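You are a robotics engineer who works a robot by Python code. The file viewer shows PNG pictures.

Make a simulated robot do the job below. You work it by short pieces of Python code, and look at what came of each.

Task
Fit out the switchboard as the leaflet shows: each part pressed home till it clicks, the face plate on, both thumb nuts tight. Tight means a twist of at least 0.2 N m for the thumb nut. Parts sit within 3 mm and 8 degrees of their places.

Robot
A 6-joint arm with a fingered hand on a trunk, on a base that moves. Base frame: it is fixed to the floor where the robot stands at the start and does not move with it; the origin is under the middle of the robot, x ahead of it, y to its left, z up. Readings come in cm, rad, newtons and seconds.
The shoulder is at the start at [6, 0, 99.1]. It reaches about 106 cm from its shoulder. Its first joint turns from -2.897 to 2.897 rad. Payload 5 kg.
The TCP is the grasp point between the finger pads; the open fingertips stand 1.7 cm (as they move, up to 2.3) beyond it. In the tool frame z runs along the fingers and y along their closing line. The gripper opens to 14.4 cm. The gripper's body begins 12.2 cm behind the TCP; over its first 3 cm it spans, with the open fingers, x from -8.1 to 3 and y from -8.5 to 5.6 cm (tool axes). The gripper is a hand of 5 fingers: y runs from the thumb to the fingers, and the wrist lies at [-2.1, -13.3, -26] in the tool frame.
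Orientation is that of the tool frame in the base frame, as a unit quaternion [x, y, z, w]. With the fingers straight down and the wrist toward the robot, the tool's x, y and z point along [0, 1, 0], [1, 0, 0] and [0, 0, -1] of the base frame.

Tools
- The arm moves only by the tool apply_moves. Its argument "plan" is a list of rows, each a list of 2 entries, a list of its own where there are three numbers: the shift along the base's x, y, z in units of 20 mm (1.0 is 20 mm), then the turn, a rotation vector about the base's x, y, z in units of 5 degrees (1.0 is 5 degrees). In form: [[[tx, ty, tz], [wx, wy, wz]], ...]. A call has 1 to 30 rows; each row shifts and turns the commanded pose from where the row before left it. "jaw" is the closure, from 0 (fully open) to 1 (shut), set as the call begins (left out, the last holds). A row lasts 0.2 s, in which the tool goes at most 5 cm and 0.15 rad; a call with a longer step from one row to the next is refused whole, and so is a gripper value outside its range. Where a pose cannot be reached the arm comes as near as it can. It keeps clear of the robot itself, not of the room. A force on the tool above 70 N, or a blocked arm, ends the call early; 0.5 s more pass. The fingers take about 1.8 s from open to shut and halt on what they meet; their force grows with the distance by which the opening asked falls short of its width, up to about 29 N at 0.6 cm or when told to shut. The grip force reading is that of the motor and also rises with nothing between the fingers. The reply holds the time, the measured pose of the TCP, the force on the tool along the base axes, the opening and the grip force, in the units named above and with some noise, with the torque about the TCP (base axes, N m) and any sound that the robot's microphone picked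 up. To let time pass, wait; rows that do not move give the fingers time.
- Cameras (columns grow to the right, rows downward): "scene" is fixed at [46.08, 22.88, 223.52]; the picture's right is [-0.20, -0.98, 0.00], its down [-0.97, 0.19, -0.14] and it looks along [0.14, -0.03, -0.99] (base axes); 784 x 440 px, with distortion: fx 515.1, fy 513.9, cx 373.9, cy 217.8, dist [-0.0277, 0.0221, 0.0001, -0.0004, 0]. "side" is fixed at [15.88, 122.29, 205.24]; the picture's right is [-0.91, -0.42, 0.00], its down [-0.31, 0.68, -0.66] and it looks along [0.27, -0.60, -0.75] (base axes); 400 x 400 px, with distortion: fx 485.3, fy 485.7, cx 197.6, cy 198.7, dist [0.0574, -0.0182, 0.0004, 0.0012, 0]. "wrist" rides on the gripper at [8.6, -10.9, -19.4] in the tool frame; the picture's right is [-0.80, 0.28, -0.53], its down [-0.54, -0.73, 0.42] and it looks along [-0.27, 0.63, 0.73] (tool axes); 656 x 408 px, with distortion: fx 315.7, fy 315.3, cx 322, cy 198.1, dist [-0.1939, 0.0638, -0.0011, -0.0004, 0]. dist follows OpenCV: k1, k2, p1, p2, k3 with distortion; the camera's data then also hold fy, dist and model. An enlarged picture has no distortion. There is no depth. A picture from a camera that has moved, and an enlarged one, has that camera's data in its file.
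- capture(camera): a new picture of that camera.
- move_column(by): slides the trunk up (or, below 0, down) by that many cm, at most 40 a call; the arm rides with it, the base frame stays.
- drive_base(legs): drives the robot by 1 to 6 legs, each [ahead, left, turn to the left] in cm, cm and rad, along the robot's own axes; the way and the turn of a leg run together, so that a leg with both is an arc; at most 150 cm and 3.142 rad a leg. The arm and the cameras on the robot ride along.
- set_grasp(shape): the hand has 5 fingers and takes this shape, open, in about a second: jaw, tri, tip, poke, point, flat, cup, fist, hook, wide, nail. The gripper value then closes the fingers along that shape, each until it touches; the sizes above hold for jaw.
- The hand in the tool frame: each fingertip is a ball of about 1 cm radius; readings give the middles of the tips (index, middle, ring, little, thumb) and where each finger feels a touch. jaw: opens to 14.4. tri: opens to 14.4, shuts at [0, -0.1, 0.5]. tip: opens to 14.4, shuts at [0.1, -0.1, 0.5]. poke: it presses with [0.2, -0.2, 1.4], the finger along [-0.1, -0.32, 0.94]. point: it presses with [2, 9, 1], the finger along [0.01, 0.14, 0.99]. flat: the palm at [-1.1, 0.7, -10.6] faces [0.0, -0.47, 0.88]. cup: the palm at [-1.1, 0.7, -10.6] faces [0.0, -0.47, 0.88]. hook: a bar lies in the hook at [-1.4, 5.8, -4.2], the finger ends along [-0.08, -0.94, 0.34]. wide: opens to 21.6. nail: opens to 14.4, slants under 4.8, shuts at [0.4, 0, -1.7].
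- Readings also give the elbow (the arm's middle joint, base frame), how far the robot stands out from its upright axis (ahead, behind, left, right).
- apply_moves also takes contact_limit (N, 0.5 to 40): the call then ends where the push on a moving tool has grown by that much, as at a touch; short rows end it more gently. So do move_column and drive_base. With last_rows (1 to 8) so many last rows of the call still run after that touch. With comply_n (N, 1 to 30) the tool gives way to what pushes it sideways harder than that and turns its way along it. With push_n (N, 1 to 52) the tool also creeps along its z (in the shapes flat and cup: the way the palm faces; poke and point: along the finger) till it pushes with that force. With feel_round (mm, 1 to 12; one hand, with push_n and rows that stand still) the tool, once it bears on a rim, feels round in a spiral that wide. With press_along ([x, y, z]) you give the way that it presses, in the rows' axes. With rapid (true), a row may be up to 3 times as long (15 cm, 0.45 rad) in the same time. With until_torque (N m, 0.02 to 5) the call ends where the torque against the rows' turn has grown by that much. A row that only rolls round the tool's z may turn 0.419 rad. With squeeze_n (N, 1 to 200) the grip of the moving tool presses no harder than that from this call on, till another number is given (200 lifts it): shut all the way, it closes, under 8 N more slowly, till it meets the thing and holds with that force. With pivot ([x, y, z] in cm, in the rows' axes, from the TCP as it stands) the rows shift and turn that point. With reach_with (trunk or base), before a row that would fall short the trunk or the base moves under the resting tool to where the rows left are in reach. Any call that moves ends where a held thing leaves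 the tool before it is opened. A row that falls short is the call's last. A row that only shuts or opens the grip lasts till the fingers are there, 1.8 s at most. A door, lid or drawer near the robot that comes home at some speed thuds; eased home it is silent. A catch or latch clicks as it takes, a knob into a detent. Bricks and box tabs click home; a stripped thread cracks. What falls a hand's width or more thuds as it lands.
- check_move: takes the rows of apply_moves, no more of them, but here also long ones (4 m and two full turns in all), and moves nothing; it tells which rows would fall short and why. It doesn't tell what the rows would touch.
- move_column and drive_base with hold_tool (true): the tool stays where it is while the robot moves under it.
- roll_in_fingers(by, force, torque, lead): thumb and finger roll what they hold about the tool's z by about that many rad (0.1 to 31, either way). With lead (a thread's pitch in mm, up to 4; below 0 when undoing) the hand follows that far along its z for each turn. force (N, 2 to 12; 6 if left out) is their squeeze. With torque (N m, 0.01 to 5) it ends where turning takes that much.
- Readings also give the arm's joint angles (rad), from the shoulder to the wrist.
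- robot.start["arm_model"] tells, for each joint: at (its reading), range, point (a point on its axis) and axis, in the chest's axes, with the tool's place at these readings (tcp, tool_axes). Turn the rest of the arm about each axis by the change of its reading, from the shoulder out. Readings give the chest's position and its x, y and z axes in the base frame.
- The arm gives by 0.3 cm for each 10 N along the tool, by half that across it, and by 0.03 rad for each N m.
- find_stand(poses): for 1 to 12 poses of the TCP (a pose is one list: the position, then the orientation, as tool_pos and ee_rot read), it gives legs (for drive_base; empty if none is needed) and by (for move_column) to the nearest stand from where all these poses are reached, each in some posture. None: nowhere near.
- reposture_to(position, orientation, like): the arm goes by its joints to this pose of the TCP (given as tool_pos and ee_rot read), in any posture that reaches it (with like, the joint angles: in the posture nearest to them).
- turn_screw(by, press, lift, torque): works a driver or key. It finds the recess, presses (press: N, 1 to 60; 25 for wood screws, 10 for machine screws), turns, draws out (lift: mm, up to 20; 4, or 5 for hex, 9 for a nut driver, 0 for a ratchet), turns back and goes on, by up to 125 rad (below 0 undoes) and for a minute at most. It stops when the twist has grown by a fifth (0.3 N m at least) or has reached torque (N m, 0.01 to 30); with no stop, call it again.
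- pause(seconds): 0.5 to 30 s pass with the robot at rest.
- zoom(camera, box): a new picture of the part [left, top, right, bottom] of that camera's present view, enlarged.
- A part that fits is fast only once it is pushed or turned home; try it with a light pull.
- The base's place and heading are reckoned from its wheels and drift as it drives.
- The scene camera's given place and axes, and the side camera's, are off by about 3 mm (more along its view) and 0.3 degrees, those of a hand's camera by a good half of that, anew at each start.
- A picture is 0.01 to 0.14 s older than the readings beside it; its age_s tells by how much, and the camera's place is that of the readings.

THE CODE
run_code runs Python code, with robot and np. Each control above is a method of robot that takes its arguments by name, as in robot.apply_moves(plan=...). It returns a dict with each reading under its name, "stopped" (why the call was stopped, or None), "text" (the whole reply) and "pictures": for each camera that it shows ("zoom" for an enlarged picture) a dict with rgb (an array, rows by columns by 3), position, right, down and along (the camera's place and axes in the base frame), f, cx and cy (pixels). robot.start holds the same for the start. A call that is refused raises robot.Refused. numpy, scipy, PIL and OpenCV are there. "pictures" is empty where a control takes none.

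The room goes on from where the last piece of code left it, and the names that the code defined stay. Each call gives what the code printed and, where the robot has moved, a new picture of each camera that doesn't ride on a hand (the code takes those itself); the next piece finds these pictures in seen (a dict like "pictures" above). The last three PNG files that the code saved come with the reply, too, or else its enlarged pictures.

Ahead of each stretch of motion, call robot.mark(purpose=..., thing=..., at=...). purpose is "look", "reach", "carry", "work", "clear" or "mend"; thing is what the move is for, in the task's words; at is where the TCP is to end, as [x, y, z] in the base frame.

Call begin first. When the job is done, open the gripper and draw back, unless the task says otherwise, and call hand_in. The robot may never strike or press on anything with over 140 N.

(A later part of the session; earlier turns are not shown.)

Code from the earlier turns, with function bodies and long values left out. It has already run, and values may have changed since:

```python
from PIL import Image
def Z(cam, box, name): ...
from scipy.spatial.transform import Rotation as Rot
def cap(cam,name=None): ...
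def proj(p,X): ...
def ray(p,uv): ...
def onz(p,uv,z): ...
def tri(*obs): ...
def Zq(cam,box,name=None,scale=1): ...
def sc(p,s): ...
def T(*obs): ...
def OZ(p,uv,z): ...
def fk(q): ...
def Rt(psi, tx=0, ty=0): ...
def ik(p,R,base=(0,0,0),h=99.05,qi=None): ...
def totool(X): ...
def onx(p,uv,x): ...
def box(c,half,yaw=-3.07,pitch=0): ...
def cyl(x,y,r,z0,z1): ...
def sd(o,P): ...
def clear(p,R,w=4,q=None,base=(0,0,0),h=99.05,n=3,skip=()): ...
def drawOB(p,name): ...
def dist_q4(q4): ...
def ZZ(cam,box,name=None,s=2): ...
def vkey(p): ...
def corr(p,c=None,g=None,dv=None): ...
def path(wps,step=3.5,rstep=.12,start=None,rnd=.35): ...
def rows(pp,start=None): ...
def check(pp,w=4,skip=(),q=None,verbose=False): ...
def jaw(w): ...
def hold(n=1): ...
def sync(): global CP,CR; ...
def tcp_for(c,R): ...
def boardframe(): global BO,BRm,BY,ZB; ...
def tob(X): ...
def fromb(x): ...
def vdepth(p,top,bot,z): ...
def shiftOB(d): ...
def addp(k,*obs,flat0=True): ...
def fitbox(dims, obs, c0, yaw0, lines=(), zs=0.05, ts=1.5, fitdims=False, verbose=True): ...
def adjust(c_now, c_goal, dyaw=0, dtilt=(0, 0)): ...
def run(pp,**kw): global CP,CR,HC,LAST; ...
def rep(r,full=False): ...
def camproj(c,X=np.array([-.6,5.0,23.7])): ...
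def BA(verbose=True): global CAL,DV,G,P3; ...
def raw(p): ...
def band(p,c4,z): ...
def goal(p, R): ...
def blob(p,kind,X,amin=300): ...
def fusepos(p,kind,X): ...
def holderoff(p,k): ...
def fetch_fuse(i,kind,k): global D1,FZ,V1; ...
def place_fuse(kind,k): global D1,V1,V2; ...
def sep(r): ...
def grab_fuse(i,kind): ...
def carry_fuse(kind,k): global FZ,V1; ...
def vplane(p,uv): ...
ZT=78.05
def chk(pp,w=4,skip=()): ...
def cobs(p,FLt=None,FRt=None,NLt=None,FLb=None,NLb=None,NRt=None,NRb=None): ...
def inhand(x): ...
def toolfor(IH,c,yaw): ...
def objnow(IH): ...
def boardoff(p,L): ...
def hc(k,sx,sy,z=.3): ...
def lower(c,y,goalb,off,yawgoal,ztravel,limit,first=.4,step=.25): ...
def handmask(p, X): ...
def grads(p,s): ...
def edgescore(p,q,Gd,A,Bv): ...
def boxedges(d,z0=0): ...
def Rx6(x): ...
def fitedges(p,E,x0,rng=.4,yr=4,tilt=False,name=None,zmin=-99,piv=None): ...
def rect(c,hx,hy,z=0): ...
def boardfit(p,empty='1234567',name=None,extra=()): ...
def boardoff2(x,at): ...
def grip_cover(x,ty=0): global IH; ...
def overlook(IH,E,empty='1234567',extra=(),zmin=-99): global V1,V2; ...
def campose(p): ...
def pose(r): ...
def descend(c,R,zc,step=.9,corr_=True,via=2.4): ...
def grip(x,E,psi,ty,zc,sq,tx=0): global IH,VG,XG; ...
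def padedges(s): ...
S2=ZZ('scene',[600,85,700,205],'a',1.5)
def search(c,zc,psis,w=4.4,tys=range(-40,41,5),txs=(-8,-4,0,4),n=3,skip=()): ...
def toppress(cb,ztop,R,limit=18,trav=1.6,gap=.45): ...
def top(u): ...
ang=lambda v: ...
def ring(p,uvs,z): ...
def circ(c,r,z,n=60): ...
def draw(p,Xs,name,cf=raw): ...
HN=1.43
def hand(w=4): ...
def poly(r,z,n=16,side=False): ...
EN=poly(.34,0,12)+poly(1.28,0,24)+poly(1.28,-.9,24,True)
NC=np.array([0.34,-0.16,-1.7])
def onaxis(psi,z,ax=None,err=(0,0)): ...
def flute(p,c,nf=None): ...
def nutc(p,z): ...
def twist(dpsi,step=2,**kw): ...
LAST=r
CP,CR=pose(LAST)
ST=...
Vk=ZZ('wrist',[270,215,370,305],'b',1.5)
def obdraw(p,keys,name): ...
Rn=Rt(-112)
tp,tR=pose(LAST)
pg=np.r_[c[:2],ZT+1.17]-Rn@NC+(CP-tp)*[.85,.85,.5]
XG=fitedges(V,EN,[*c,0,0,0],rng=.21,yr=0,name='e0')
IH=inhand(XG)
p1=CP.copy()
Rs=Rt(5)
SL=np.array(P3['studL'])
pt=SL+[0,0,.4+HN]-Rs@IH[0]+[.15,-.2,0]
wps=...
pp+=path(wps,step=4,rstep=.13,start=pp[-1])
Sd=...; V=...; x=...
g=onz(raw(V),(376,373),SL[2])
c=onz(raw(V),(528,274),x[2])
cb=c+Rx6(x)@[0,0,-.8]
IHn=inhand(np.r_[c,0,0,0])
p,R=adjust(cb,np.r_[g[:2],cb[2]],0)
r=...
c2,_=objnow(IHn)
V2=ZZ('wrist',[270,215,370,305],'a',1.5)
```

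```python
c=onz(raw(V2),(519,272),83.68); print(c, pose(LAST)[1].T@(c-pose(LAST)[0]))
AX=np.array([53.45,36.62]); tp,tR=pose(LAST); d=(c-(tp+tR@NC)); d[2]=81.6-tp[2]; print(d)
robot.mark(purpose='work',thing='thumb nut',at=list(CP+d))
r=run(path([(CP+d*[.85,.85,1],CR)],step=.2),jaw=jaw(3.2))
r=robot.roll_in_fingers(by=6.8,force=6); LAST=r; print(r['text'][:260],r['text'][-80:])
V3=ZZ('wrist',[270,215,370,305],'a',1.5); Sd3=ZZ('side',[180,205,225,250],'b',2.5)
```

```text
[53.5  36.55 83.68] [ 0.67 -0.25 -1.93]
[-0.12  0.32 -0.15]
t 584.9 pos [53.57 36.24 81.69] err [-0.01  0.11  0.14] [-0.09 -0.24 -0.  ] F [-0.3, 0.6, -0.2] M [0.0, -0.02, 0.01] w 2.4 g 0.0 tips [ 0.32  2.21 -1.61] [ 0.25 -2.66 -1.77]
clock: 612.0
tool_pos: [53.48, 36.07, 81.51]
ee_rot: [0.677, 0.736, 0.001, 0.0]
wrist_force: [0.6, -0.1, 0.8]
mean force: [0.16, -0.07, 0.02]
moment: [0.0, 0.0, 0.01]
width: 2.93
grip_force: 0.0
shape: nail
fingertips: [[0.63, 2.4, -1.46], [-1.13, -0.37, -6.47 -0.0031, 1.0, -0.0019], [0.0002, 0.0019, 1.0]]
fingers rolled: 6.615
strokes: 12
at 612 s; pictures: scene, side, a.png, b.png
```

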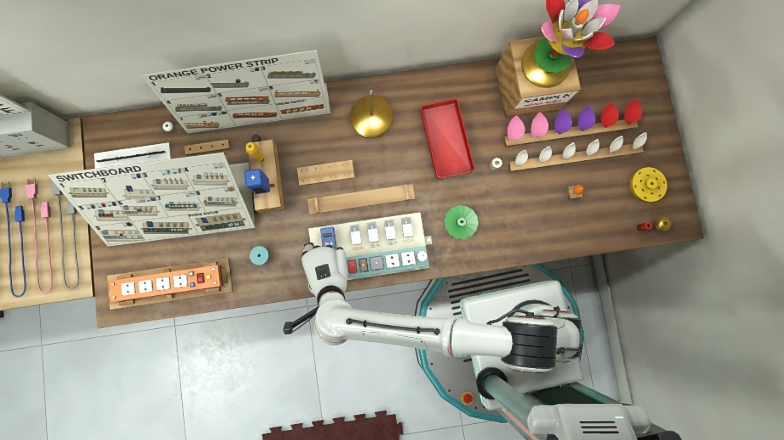

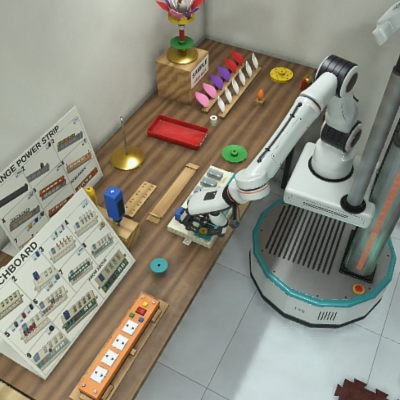

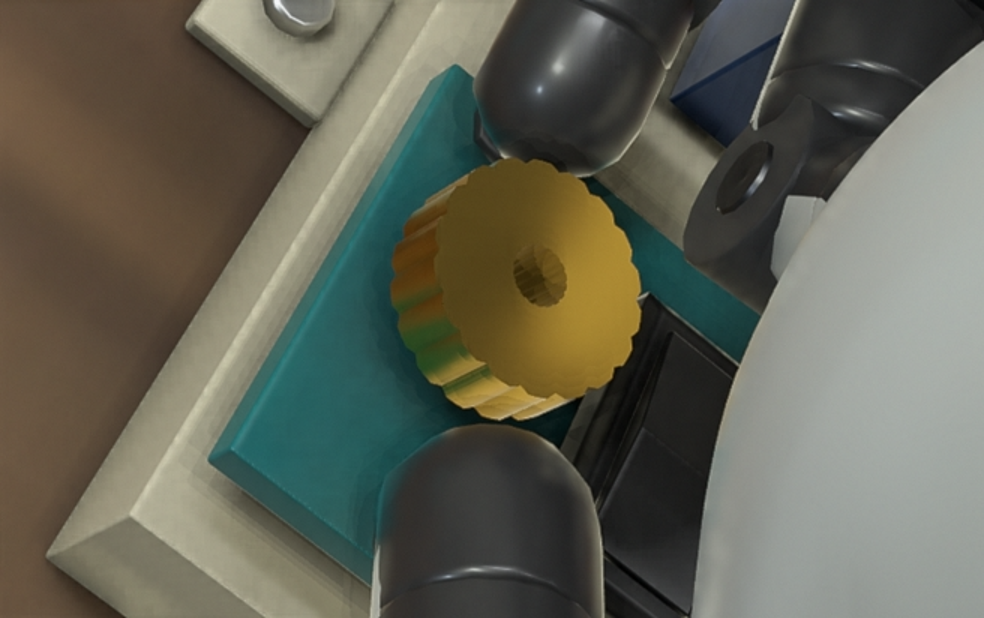

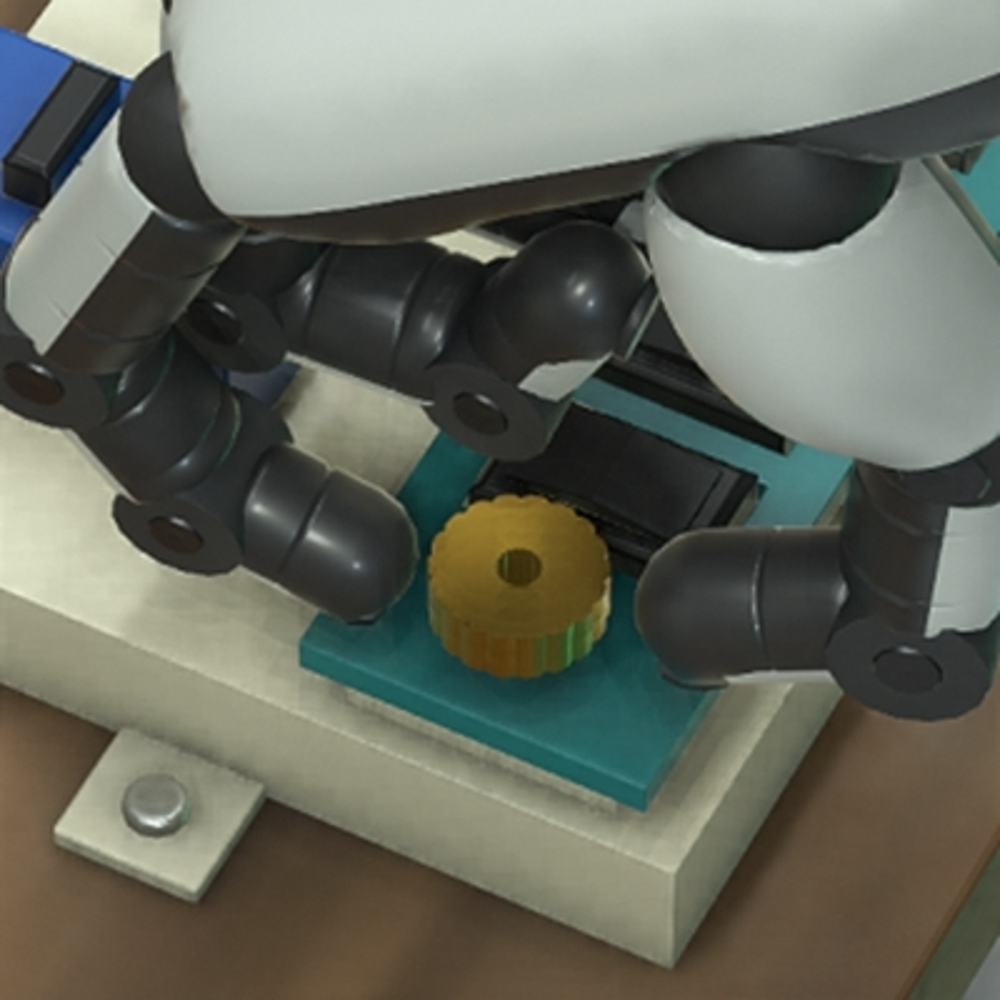

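```python
r=robot.roll_in_fingers(by=6.8,force=6); LAST=r; print(r['text'][:260],r['text'][-120:])
V4=ZZ('wrist',[270,215,370,305],'a',1.5); Sd4=ZZ('side',[180,205,225,250],'b',2.5)
```

```text
clock: 638.7
tool_pos: [53.48, 36.07, 81.51]
ee_rot: [0.677, 0.736, 0.001, 0.0]
wrist_force: [-0.4, 0.2, -0.5]
mean force: [0.99, -0.12, 0.06]
moment: [0.0, -0.01, 0.01]
width: 2.92
grip_force: 0.1
shape: nail
fingertips: [[0.75, 2.46, -1.62], [-1.21, -0.49, - 2]
chest axes: [[1.0, 0.0031, -0.0002], [-0.0031, 1.0, -0.0019], [0.0002, 0.0019, 1.0]]
fingers rolled: 6.65
strokes: 12
at 639 s; pictures: scene, side, a.png, b.png
```

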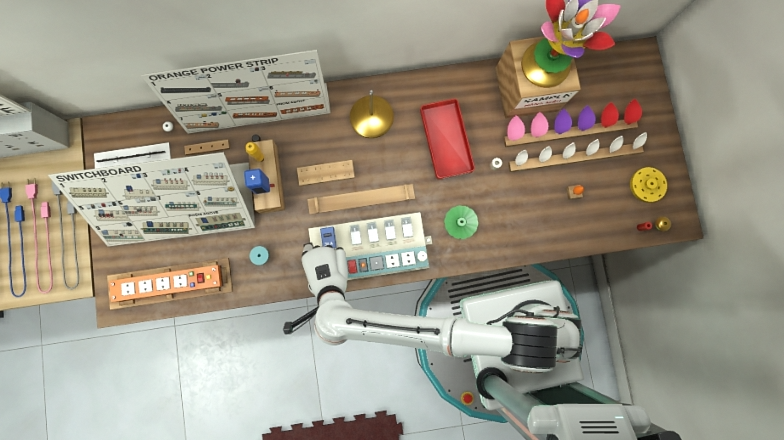

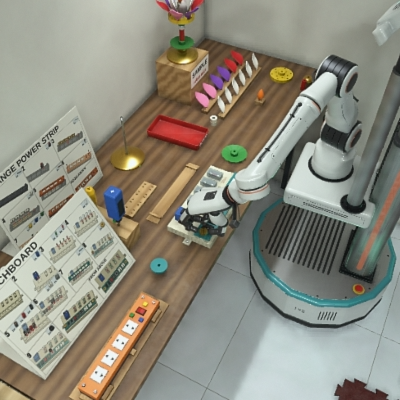

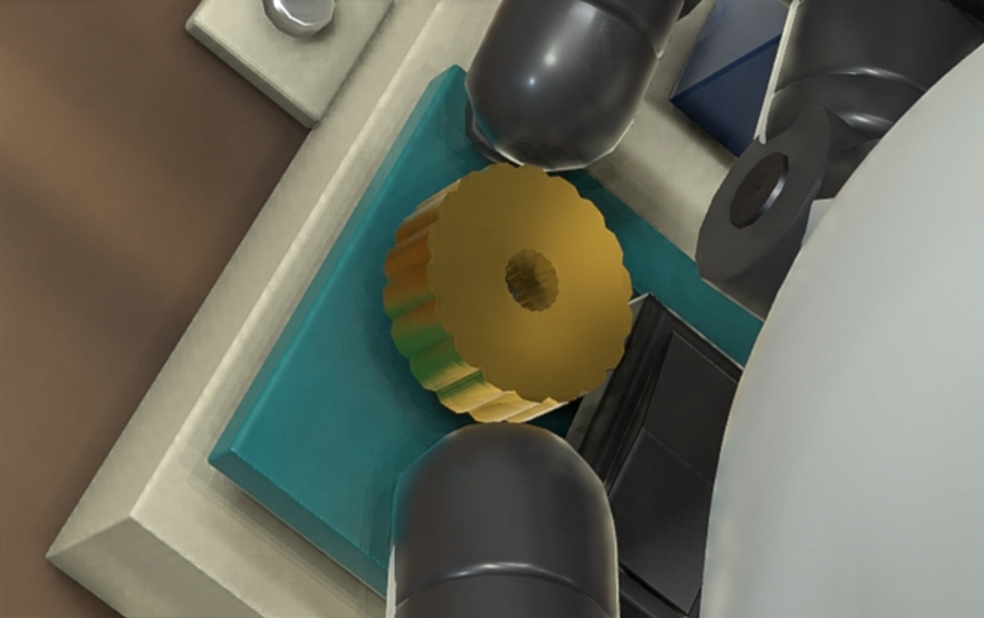

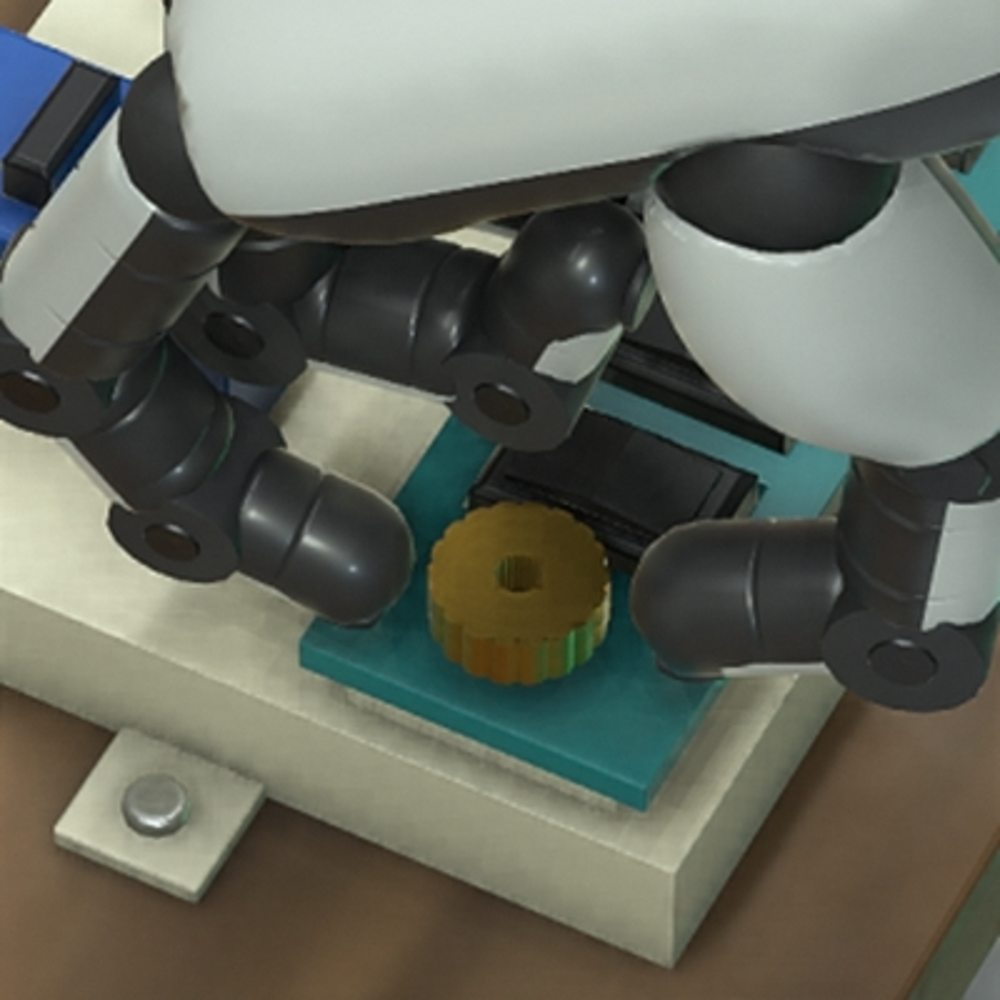

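```python
r=robot.roll_in_fingers(by=6.8,force=8); LAST=r; print(r['text'][:260],r['text'][-160:])
V5=ZZ('wrist',[270,215,370,305],'a',1.5); Sd5=ZZ('side',[180,205,225,250],'b',2.5)
```

```text
clock: 661.5
tool_pos: [53.47, 36.08, 81.51]
ee_rot: [0.677, 0.736, 0.001, 0.0]
wrist_force: [-0.6, -0.6, -0.4]
mean force: [0.37, -0.57, 0.13]
moment: [-0.01, -0.02, -0.03]
width: 2.84
grip_force: 0.1
shape: nail
fingertips: [[0.34, 2.43, -1.53], [-1.23, -0.4 , -0.0002], [-0.0031, 1.0, -0.0019], [0.0002, 0.0019, 1.0]]
fingers rolled: 5.515
strokes: 10
stopped: it turns too hard, or the strokes slip, at about 0.13 N m
at 662 s; pictures: scene, side, a.png, b.png
```

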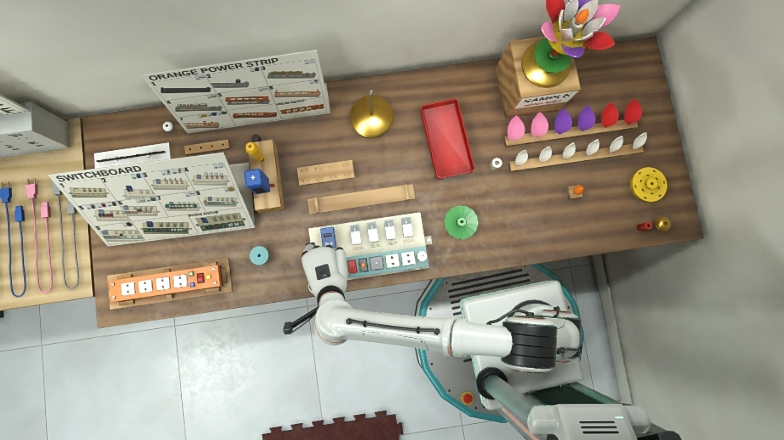

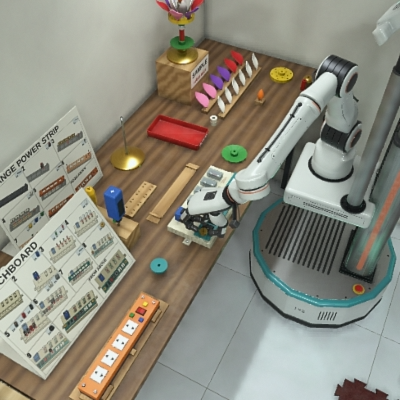

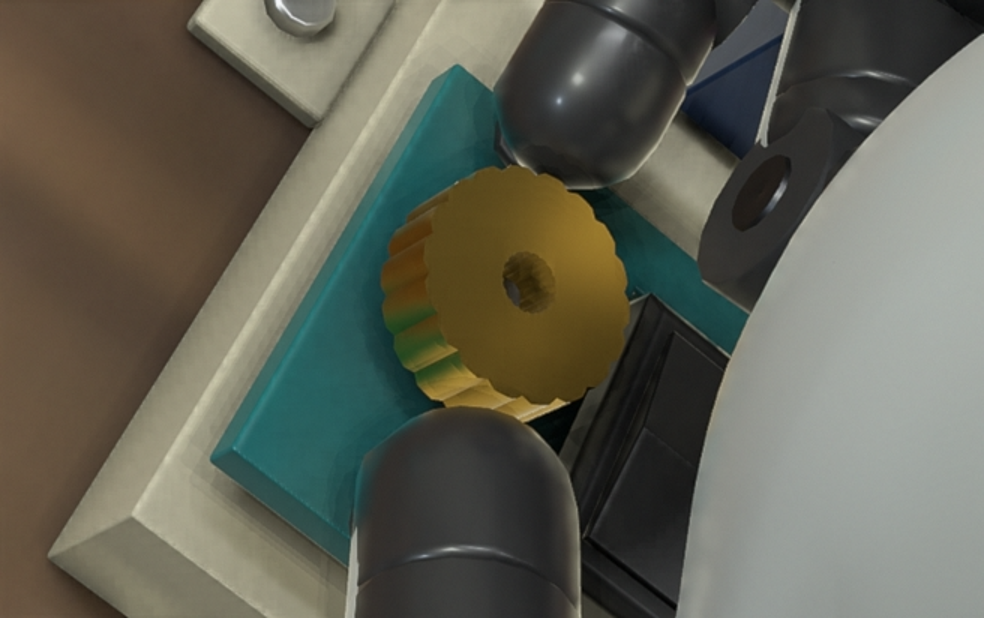

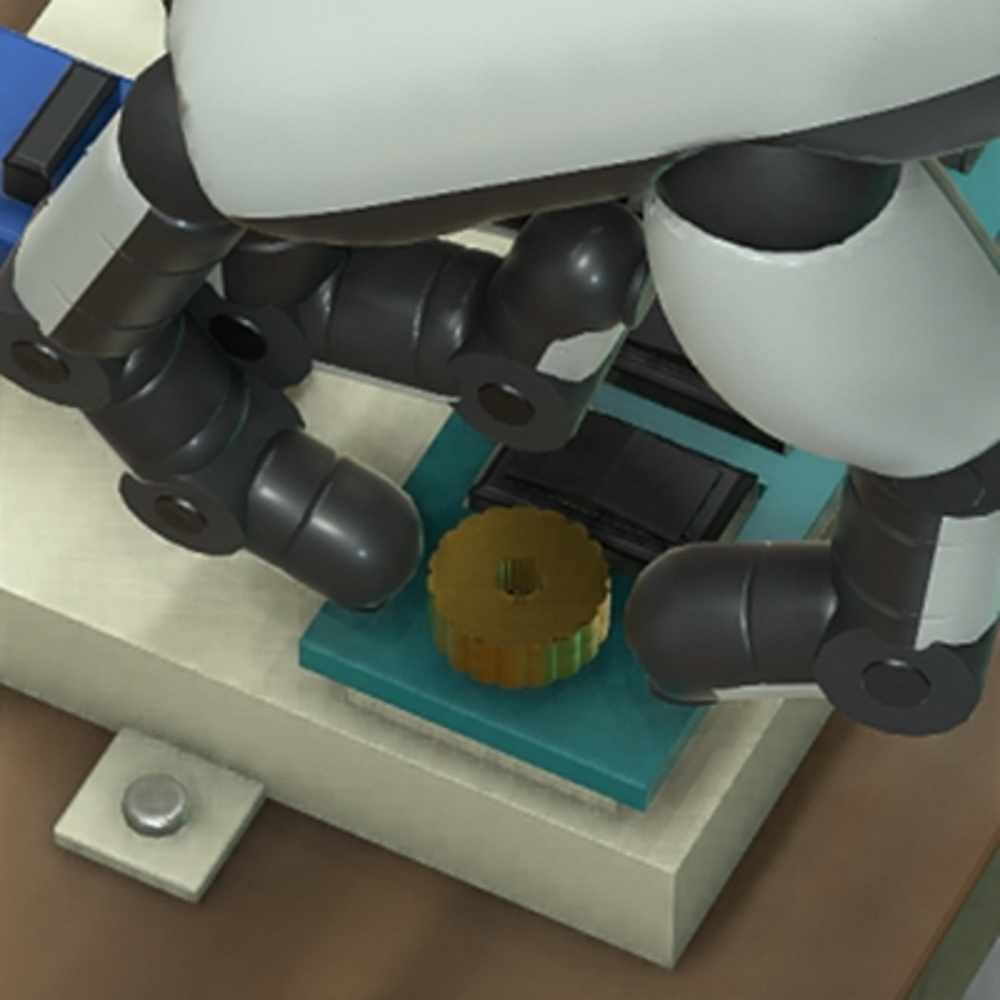

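```python
CPm,CRm=pose(LAST); CP=np.array(LAST['tool_pos'],float); CR=Rt(5)
c=onz(raw(V5),(529,283),83.25); ct=CRm.T@(c-CPm); print(CPm,c,ct)
AXc=(CP+CR@ct)[:2]; AX=c[:2]; print(AXc)
p,R=onaxis(22,81.45,ax=AXc); pp=path([(p,R)],step=.3,rstep=.08)
r=run(pp,jaw=jaw(3.4))
V6=ZZ('wrist',[270,215,370,305],'a',1.5); c=nutc(V6,83.25); tp,tR=pose(LAST); print(tR.T@(c-tp))
```

```text
[53.53 36.27 81.68] [53.41 36.62 83.25] [ 0.35 -0.08 -1.57]
[53.36 36.42]
t 662.9 pos [53.72 36.32 81.55] err [0.09 0.16 0.1 ] [-0.03 -0.18  0.03] F [-0.7, -0.4, -0.4] M [0.03, -0.02, 0.01] w 3.42 g 0.0 tips [ 0.26  2.83 -1.55] [ 0.34 -2.77 -1.84]
  edges [53.49 36.59 83.25 -2.77  0.    0.  ] moved [ 0.08 -0.02  0.   -2.77  0.    0.  ] n 112 score 0.265
[ 0.33 -0.11 -1.7 ]
at 663 s; pictures: scene, side, a.png
```

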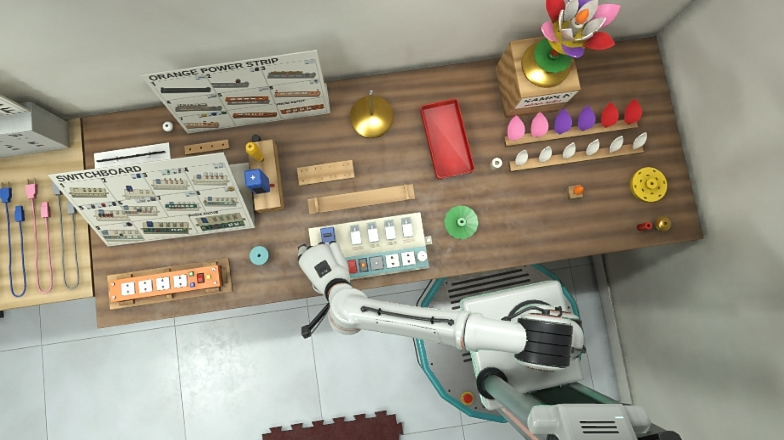

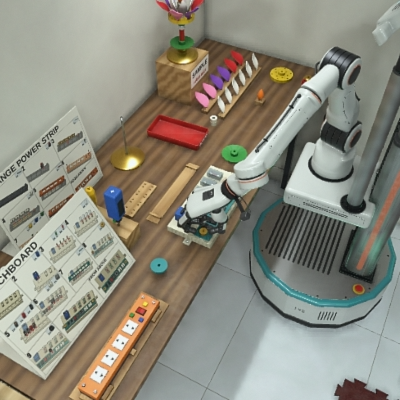

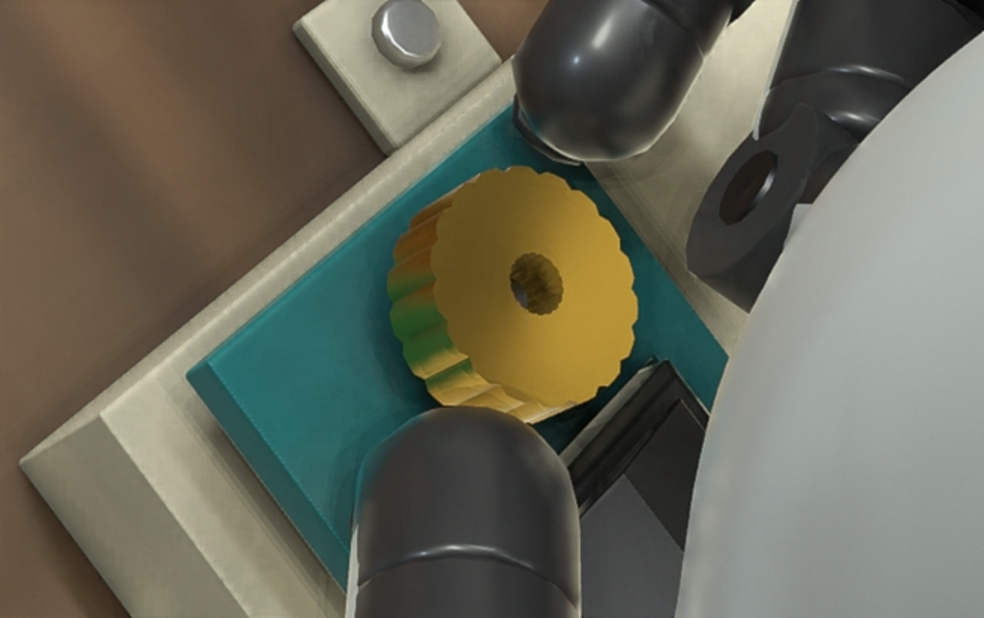

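```python
def twist2(dpsi,step=2,**kw):
    a=np.r_[AXc,0]; n=int(np.ceil(abs(dpsi)/step)); pp=[]
    for i in range(1,n+1):
        dR=Rot.from_euler('z',dpsi*i/n,degrees=True).as_matrix(); pp.append((a+dR@(CP-a),dR@CR))
    return run(pp,**kw)
def look():
    global Vk
    Vk=ZZ('wrist',[270,215,370,305],'b',1.5); c=nutc(Vk,83.25); ST.append(flute(Vk,c)); tp,tR=pose(LAST); print('   in tool',tR.T@(c-tp))
r=run(hold(3),jaw=1,squeeze_n=200); ST=[]; look()
for d in (-14,-8,-6,-5,-4):
    r=twist2(d,step=2.4); look()
    if r['stopped'] or r['moment'][2]>=.25 or np.hypot(*r['wrist_force'][:2])>4.5: break
Image.fromarray(np.concatenate(ST,0).astype(np.uint8)).resize((1440,len(ST)*32*3),Image.LANCZOS).save('a.png')
```

```text
t 665.0 pos [53.81 36.19 81.46] err [0.18 0.02 0.01] [ 0.18 -0.04 -0.34] F [0.9, -2.7, 0.1] M [0.05, -0.02, -0.04] w 1.76 g 29.1 tips [ 0.74  1.7  -1.55] [ 0.14 -2.17 -1.82]
   > mean force: [0.27, -0.8, -0.02]
   > touch: [[0.66, 1.14, -1.65], -, -, -, [0.44, -1.58, -1.82]]
  edges [ 53.48  36.54  83.25 -24.83   0.     0.  ] moved [  0.07  -0.07   0.   -24.83   0.     0.  ] n 96 score 0.211
   in tool [ 0.46 -0.17 -1.79]
t 666.7 pos [53.67 36.42 81.47] err [0.11 0.31 0.02] [ 0.   -0.42 -0.02] F [-2.8, 3.6, 0.4] M [-0.02, -0.08, 0.16] w 1.72 g 29.1 tips [ 0.87  1.74 -1.64] [ 0.45 -2.2  -1.76]
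   > touch: [[0.64, 1.13, -1.59], -, -, -, [0.42, -1.43, -1.83]]
  edges [53.46 36.69 83.25  2.93  0.    0.  ] moved [0.06 0.07 0.   2.93 0.   0.  ] n 86 score 0.190
   in tool [ 0.29 -0.15 -1.78]
at 667 s; pictures: scene, side, b.png, a.png
```

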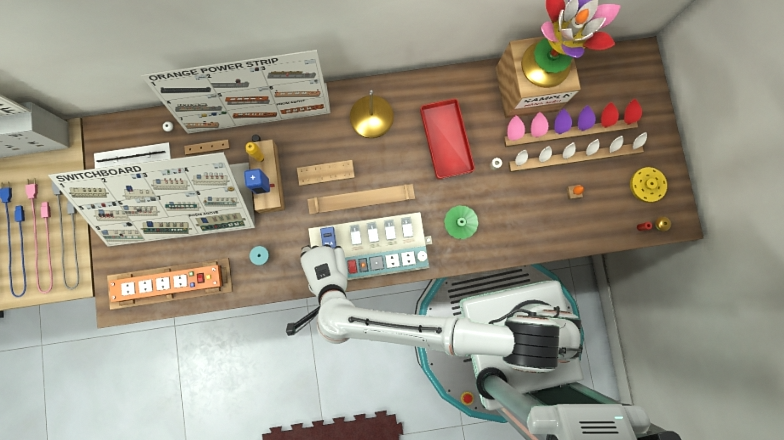

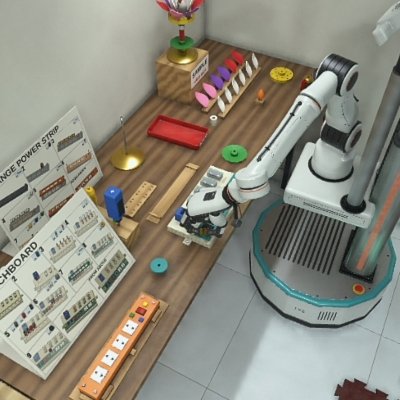

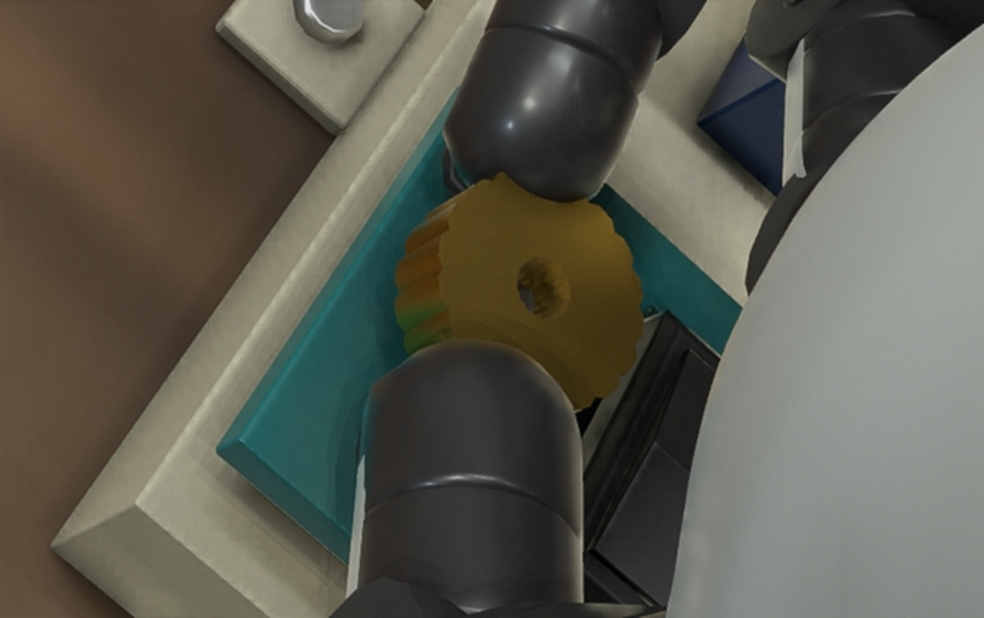

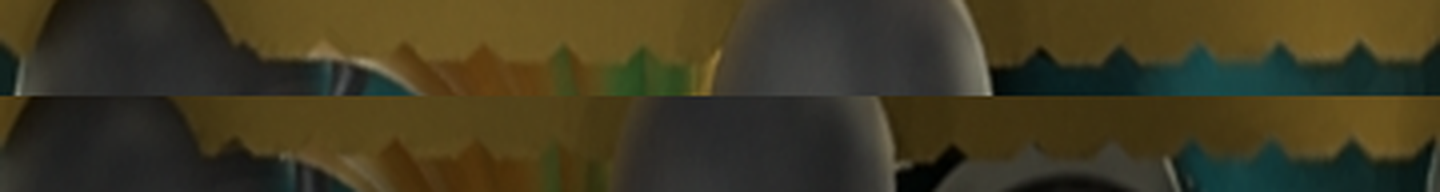

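```python
def twist3(dpsi,shift):
    global AXc
    a=np.r_[AXc,0]; n=max(2,int(np.ceil(abs(dpsi)/2.4))); pp=[]; s=CR[:,0]*shift
    for i in range(1,n+1):
        dR=Rot.from_euler('z',dpsi*i/n,degrees=True).as_matrix(); pp.append((a+dR@(CP-a)+s*min(1,2*i/n),dR@CR))
    AXc=AXc+s[:2]; return run(pp)
def offs(r):
    ft=np.array(r['fingertips']); tp,tR=pose(LAST); c=nutc(Vk,83.25); return (ft[0,0]+ft[4,0])/2-(tR.T@(c-tp))[0], np.array(r['wrist_force'])@CR[:,0]
r=twist3(-4,-.22); look(); o,f=offs(r); print('off',o,f)
for k in range(5):
    if r['stopped'] or r['moment'][2]>=.26 or abs(f)>5.5: break
    r=twist3(-4.5,float(np.clip(-.3*o-.015*f,-.15,.15))); look(); o,f=offs(r); print('off',o,f)
Image.fromarray(np.concatenate(ST,0).astype(np.uint8)).resize((1440,len(ST)*32*3),Image.LANCZOS).save('a.png')
```

```text
t 667.3 pos [53.52 36.32 81.43] err [-0.05  0.44 -0.02] [-0.09 -0.11  0.37] F [-2.0, 7.3, -0.3] M [-0.13, -0.05, 0.15] w 1.73 g 29.1 tips [ 0.87  1.74 -1.64] [ 0.59 -2.2  -1.8 ]
   > touch: [[0.61, 1.12, -1.56], -, -, -, [0.49, -1.44, -1.77]]
  edges [53.28 36.7  83.25 -1.57  0.    0.  ] moved [-0.12  0.08  0.   -1.57  0.    0.  ] n 93 score 0.202
   in tool [ 0.39 -0.2  -1.83]
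  edges [53.28 36.7  83.25 -1.57  0.    0.  ] moved [-0.12  0.08  0.   -1.57  0.    0.  ] n 93 score 0.202
off 0.337318749274676 7.421730514384967
at 667 s; pictures: scene, side, b.png, a.png
```

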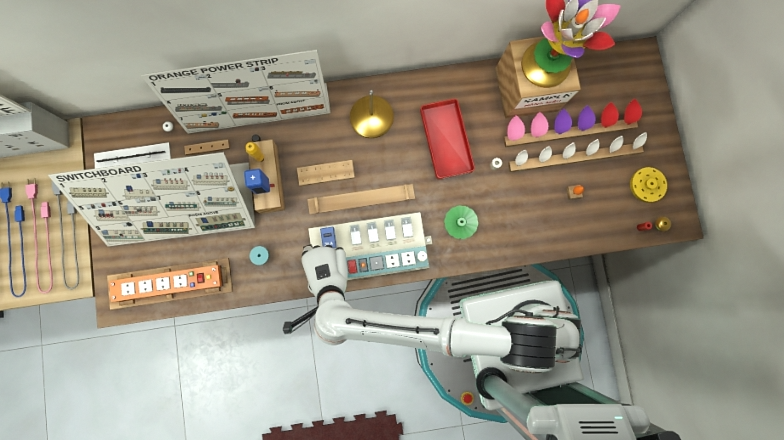

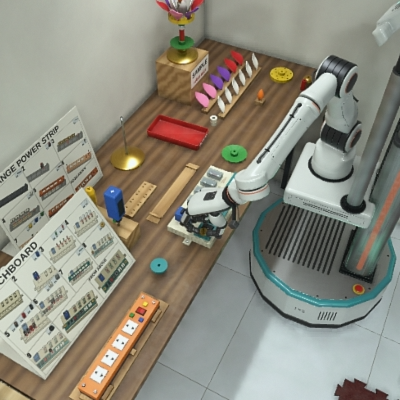

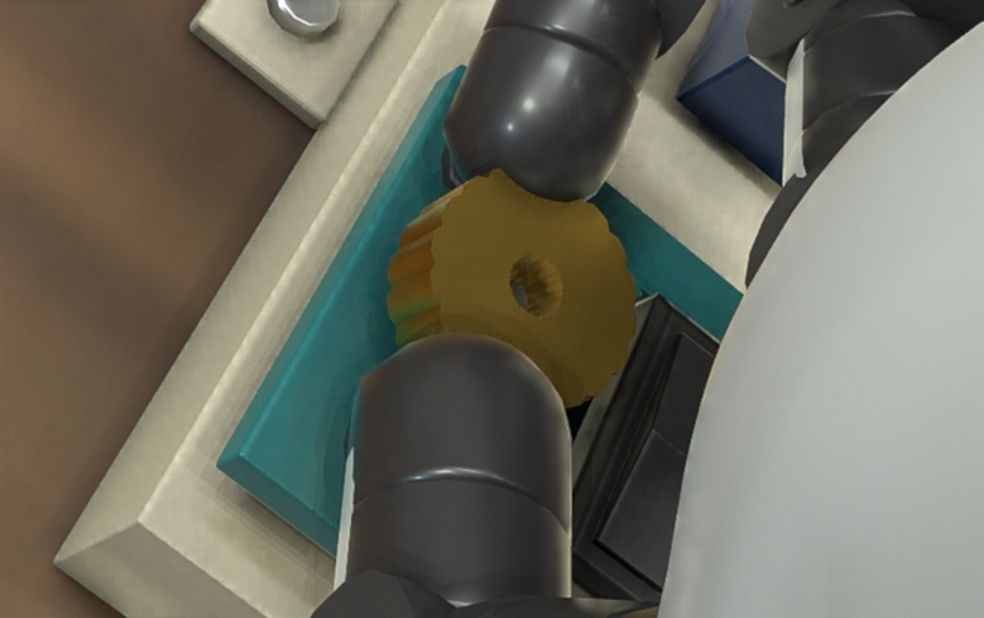

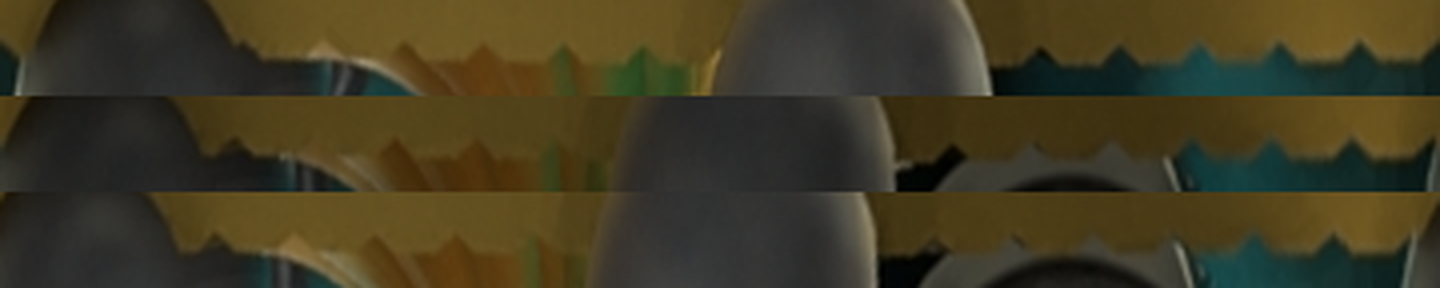

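```python
r=twist3(-6,.25); look(); o,f=offs(r); print('off',o,f)
for k in range(4):
    if r['stopped'] or r['moment'][2]>=.26 or abs(f)>7 or abs(o)>.6: break
    r=twist3(-5,float(np.clip(.015*f,-.08,.08))); look(); o,f=offs(r); print('off',o,f)
Image.fromarray(np.concatenate(ST,0).astype(np.uint8)).resize((1440,len(ST)*32*3),Image.LANCZOS).save('a.png')
print(np.degrees(np.arctan2(CR[1,1],CR[0,1])))
```

```text
t 668.1 pos [53.57 36.28 81.37] err [ 0.05  0.17 -0.08] [-0.22 -0.24  0.49] F [-1.3, 2.9, 0.6] M [-0.13, -0.16, 0.15] w 1.72 g 29.2 tips [ 0.87  1.74 -1.64] [ 0.48 -2.19 -1.86]
   > touch: [[0.65, 1.04, -1.6], -, -, -, [0.48, -1.38, -1.9]]
  edges [53.36 36.58 83.25 -4.26  0.    0.  ] moved [-0.05 -0.04  0.   -4.26  0.    0.  ] n 91 score 0.201
   in tool [ 0.29 -0.21 -1.88]
  edges [53.36 36.58 83.25 -4.26  0.    0.  ] moved [-0.05 -0.04  0.   -4.26  0.    0.  ] n 91 score 0.201
off 0.38960510924736014 2.8528640526421256
t 668.9 pos [53.58 36.39 81.46] err [0.09 0.24 0.01] [ 0.15 -0.39  0.56] F [-1.7, 4.7, 0.5] M [-0.04, -0.05, 0.21] w 1.72 g 29.0 tips [ 0.87  1.74 -1.64] [ 0.51 -2.17 -1.81]
   > touch: [[0.46, 1.08, -1.55], -, -, -, [0.56, -1.42, -1.83]]
  edges [53.43 36.61 83.25 -1.96  0.    0.  ] moved [ 0.03 -0.01  0.   -1.96  0.    0.  ] n 87 score 0.192
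   in tool [ 0.21 -0.16 -1.79]
  edges [53.43 36.61 83.25 -1.96  0.    0.  ] moved [ 0.03 -0.01  0.   -1.96  0.    0.  ] n 87 score 0.192
off 0.48042178153190396 4.457789028925462
t 669.8 pos [53.71 36.63 81.36] err [ 0.25  0.43 -0.09] [ 0.02 -0.29  0.15] F [1.2, 11.7, -0.2] M [-0.22, -0.02, 0.08] w 1.59 g 29.0 tips [ 0.88  1.49 -1.66] [ 1.15 -1.87 -1.94]
   > touch: [[0.5, 0.95, -1.72], -, -, -, [0.8, -1.18, -1.91]]
  edges [53.45 36.66 83.25 -0.23  0.    0.  ] moved [ 0.04  0.04  0.   -0.23  0.    0.  ] n 57 score 0.175
   in tool [-0.02 -0.26 -1.89]
  edges [53.45 36.66 83.25 -0.23  0.    0.  ] moved [ 0.04  0.04  0.   -0.23  0.    0.  ] n 57 score 0.175
off 1.0316336471843566 11.693820957566837
-12.000000000000014
at 670 s; pictures: scene, side, b.png, a.png
```

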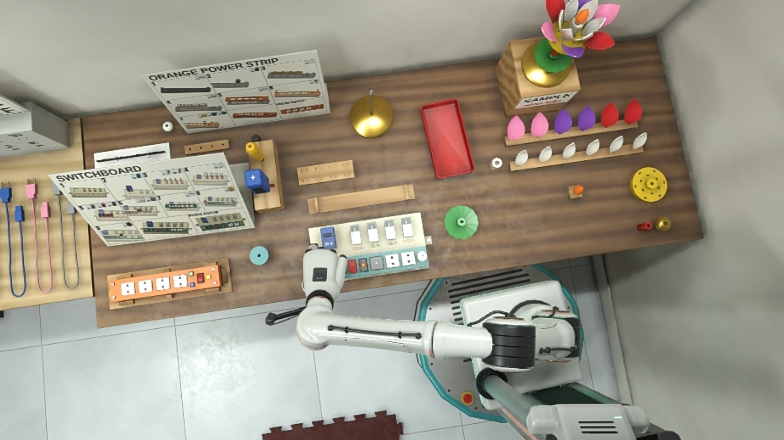

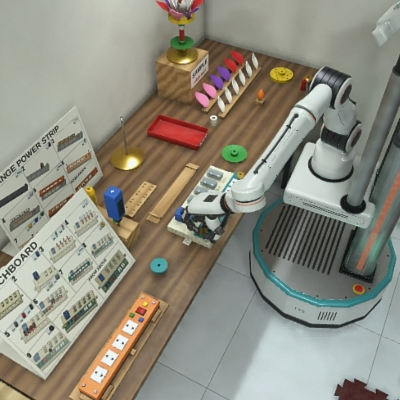

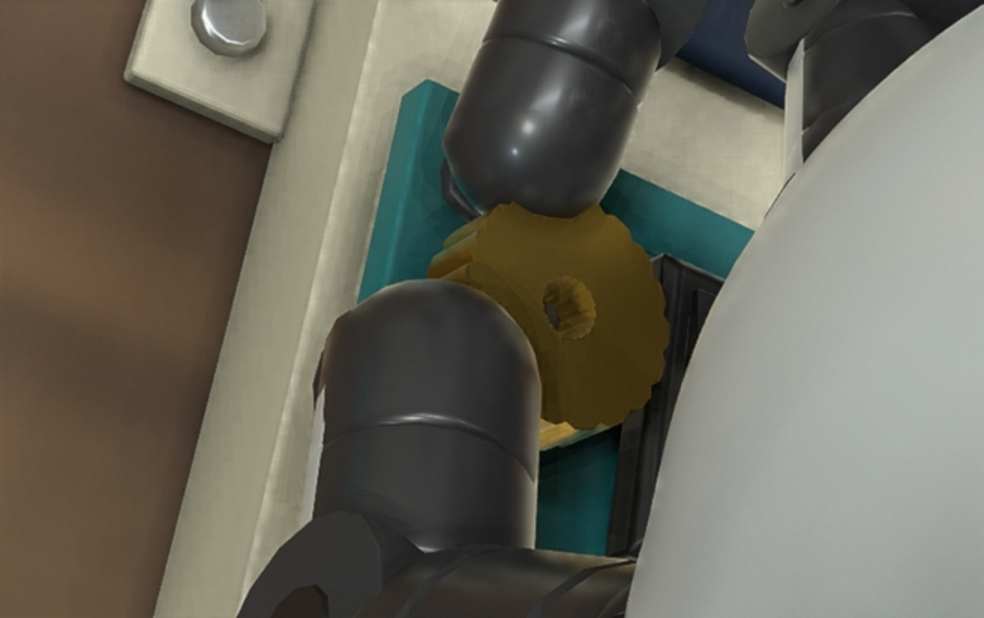

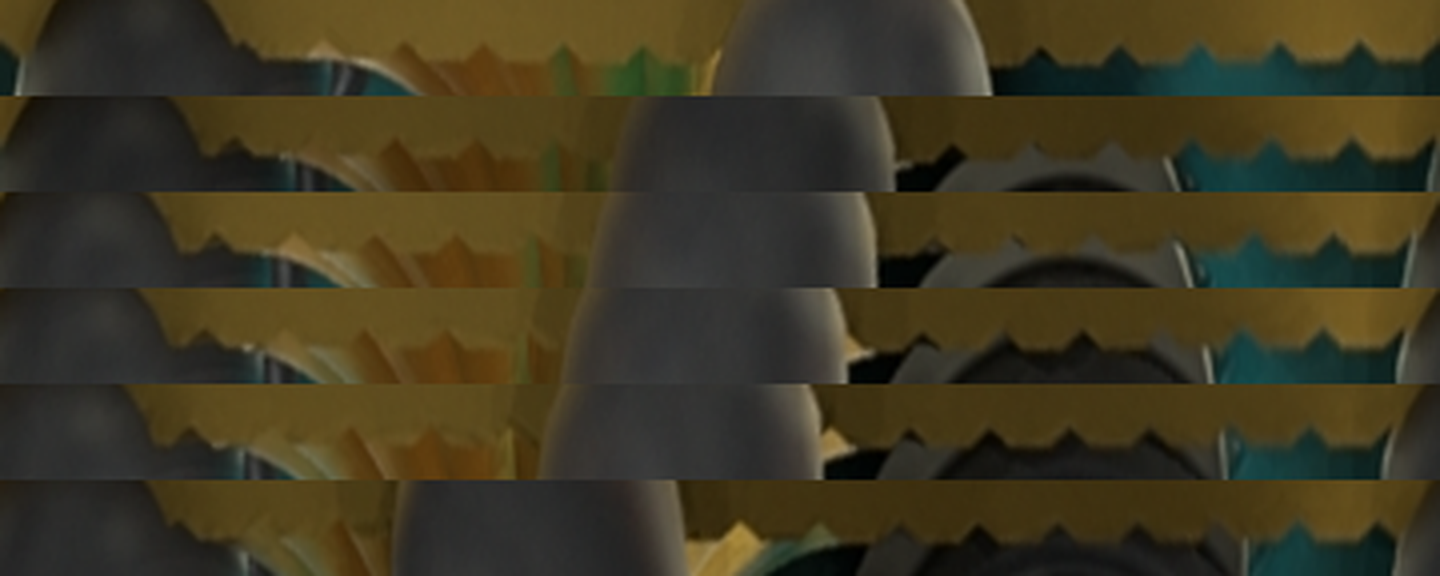

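```python
AXc=np.array([53.38,36.40])
def onaxis2(psi,z,tx=-3):
    R=Rt(psi,tx,0); p=np.r_[AXc,0]-R@NC; p[2]=z; return p,R
pa=onaxis2(-8,81.6); pb=onaxis2(20,81.5); pc=onaxis2(18,81.3)
robot.mark(purpose='work',thing='thumb nut',at=list(pc[0]))
r=run(hold(1)+path([pa,pb,pc],step=.3,rstep=.11),jaw=jaw(3.4))
V6=ZZ('wrist',[270,215,370,305],'a',1.5); c=nutc(V6,83.25); tp,tR=pose(LAST); print(tR.T@(c-tp), r['fingertips'])
Sd6=ZZ('side',[180,205,225,250],'b',2.5)
```

```text
t 673.1 pos [53.83 36.31 81.39] err [0.11 0.16 0.09] [-0.32 -0.25  0.1 ] F [-0.4, -1.3, 0.6] M [-0.02, 0.03, -0.02] w 3.81 g 0.1 tips [ 0.33  2.84 -1.61] [ 0.24 -2.95 -1.79]
   > touch: [-, -, -, -, [0.32, -2.99, -0.74]]
  edges [53.42 36.66 83.25  0.34  0.    0.  ] moved [0.02 0.04 0.   0.34 0.   0.  ] n 117 score 0.261
[ 0.44 -0.18 -1.87] [[0.33, 2.84, -1.61], [-1.24, -0.56, -6.73], [-3.55, -1.06, -7.95], [-5.27, -1.11, -8.72], [0.24, -2.95, -1.79]]
at 673 s; pictures: scene, side, a.png, b.png
```

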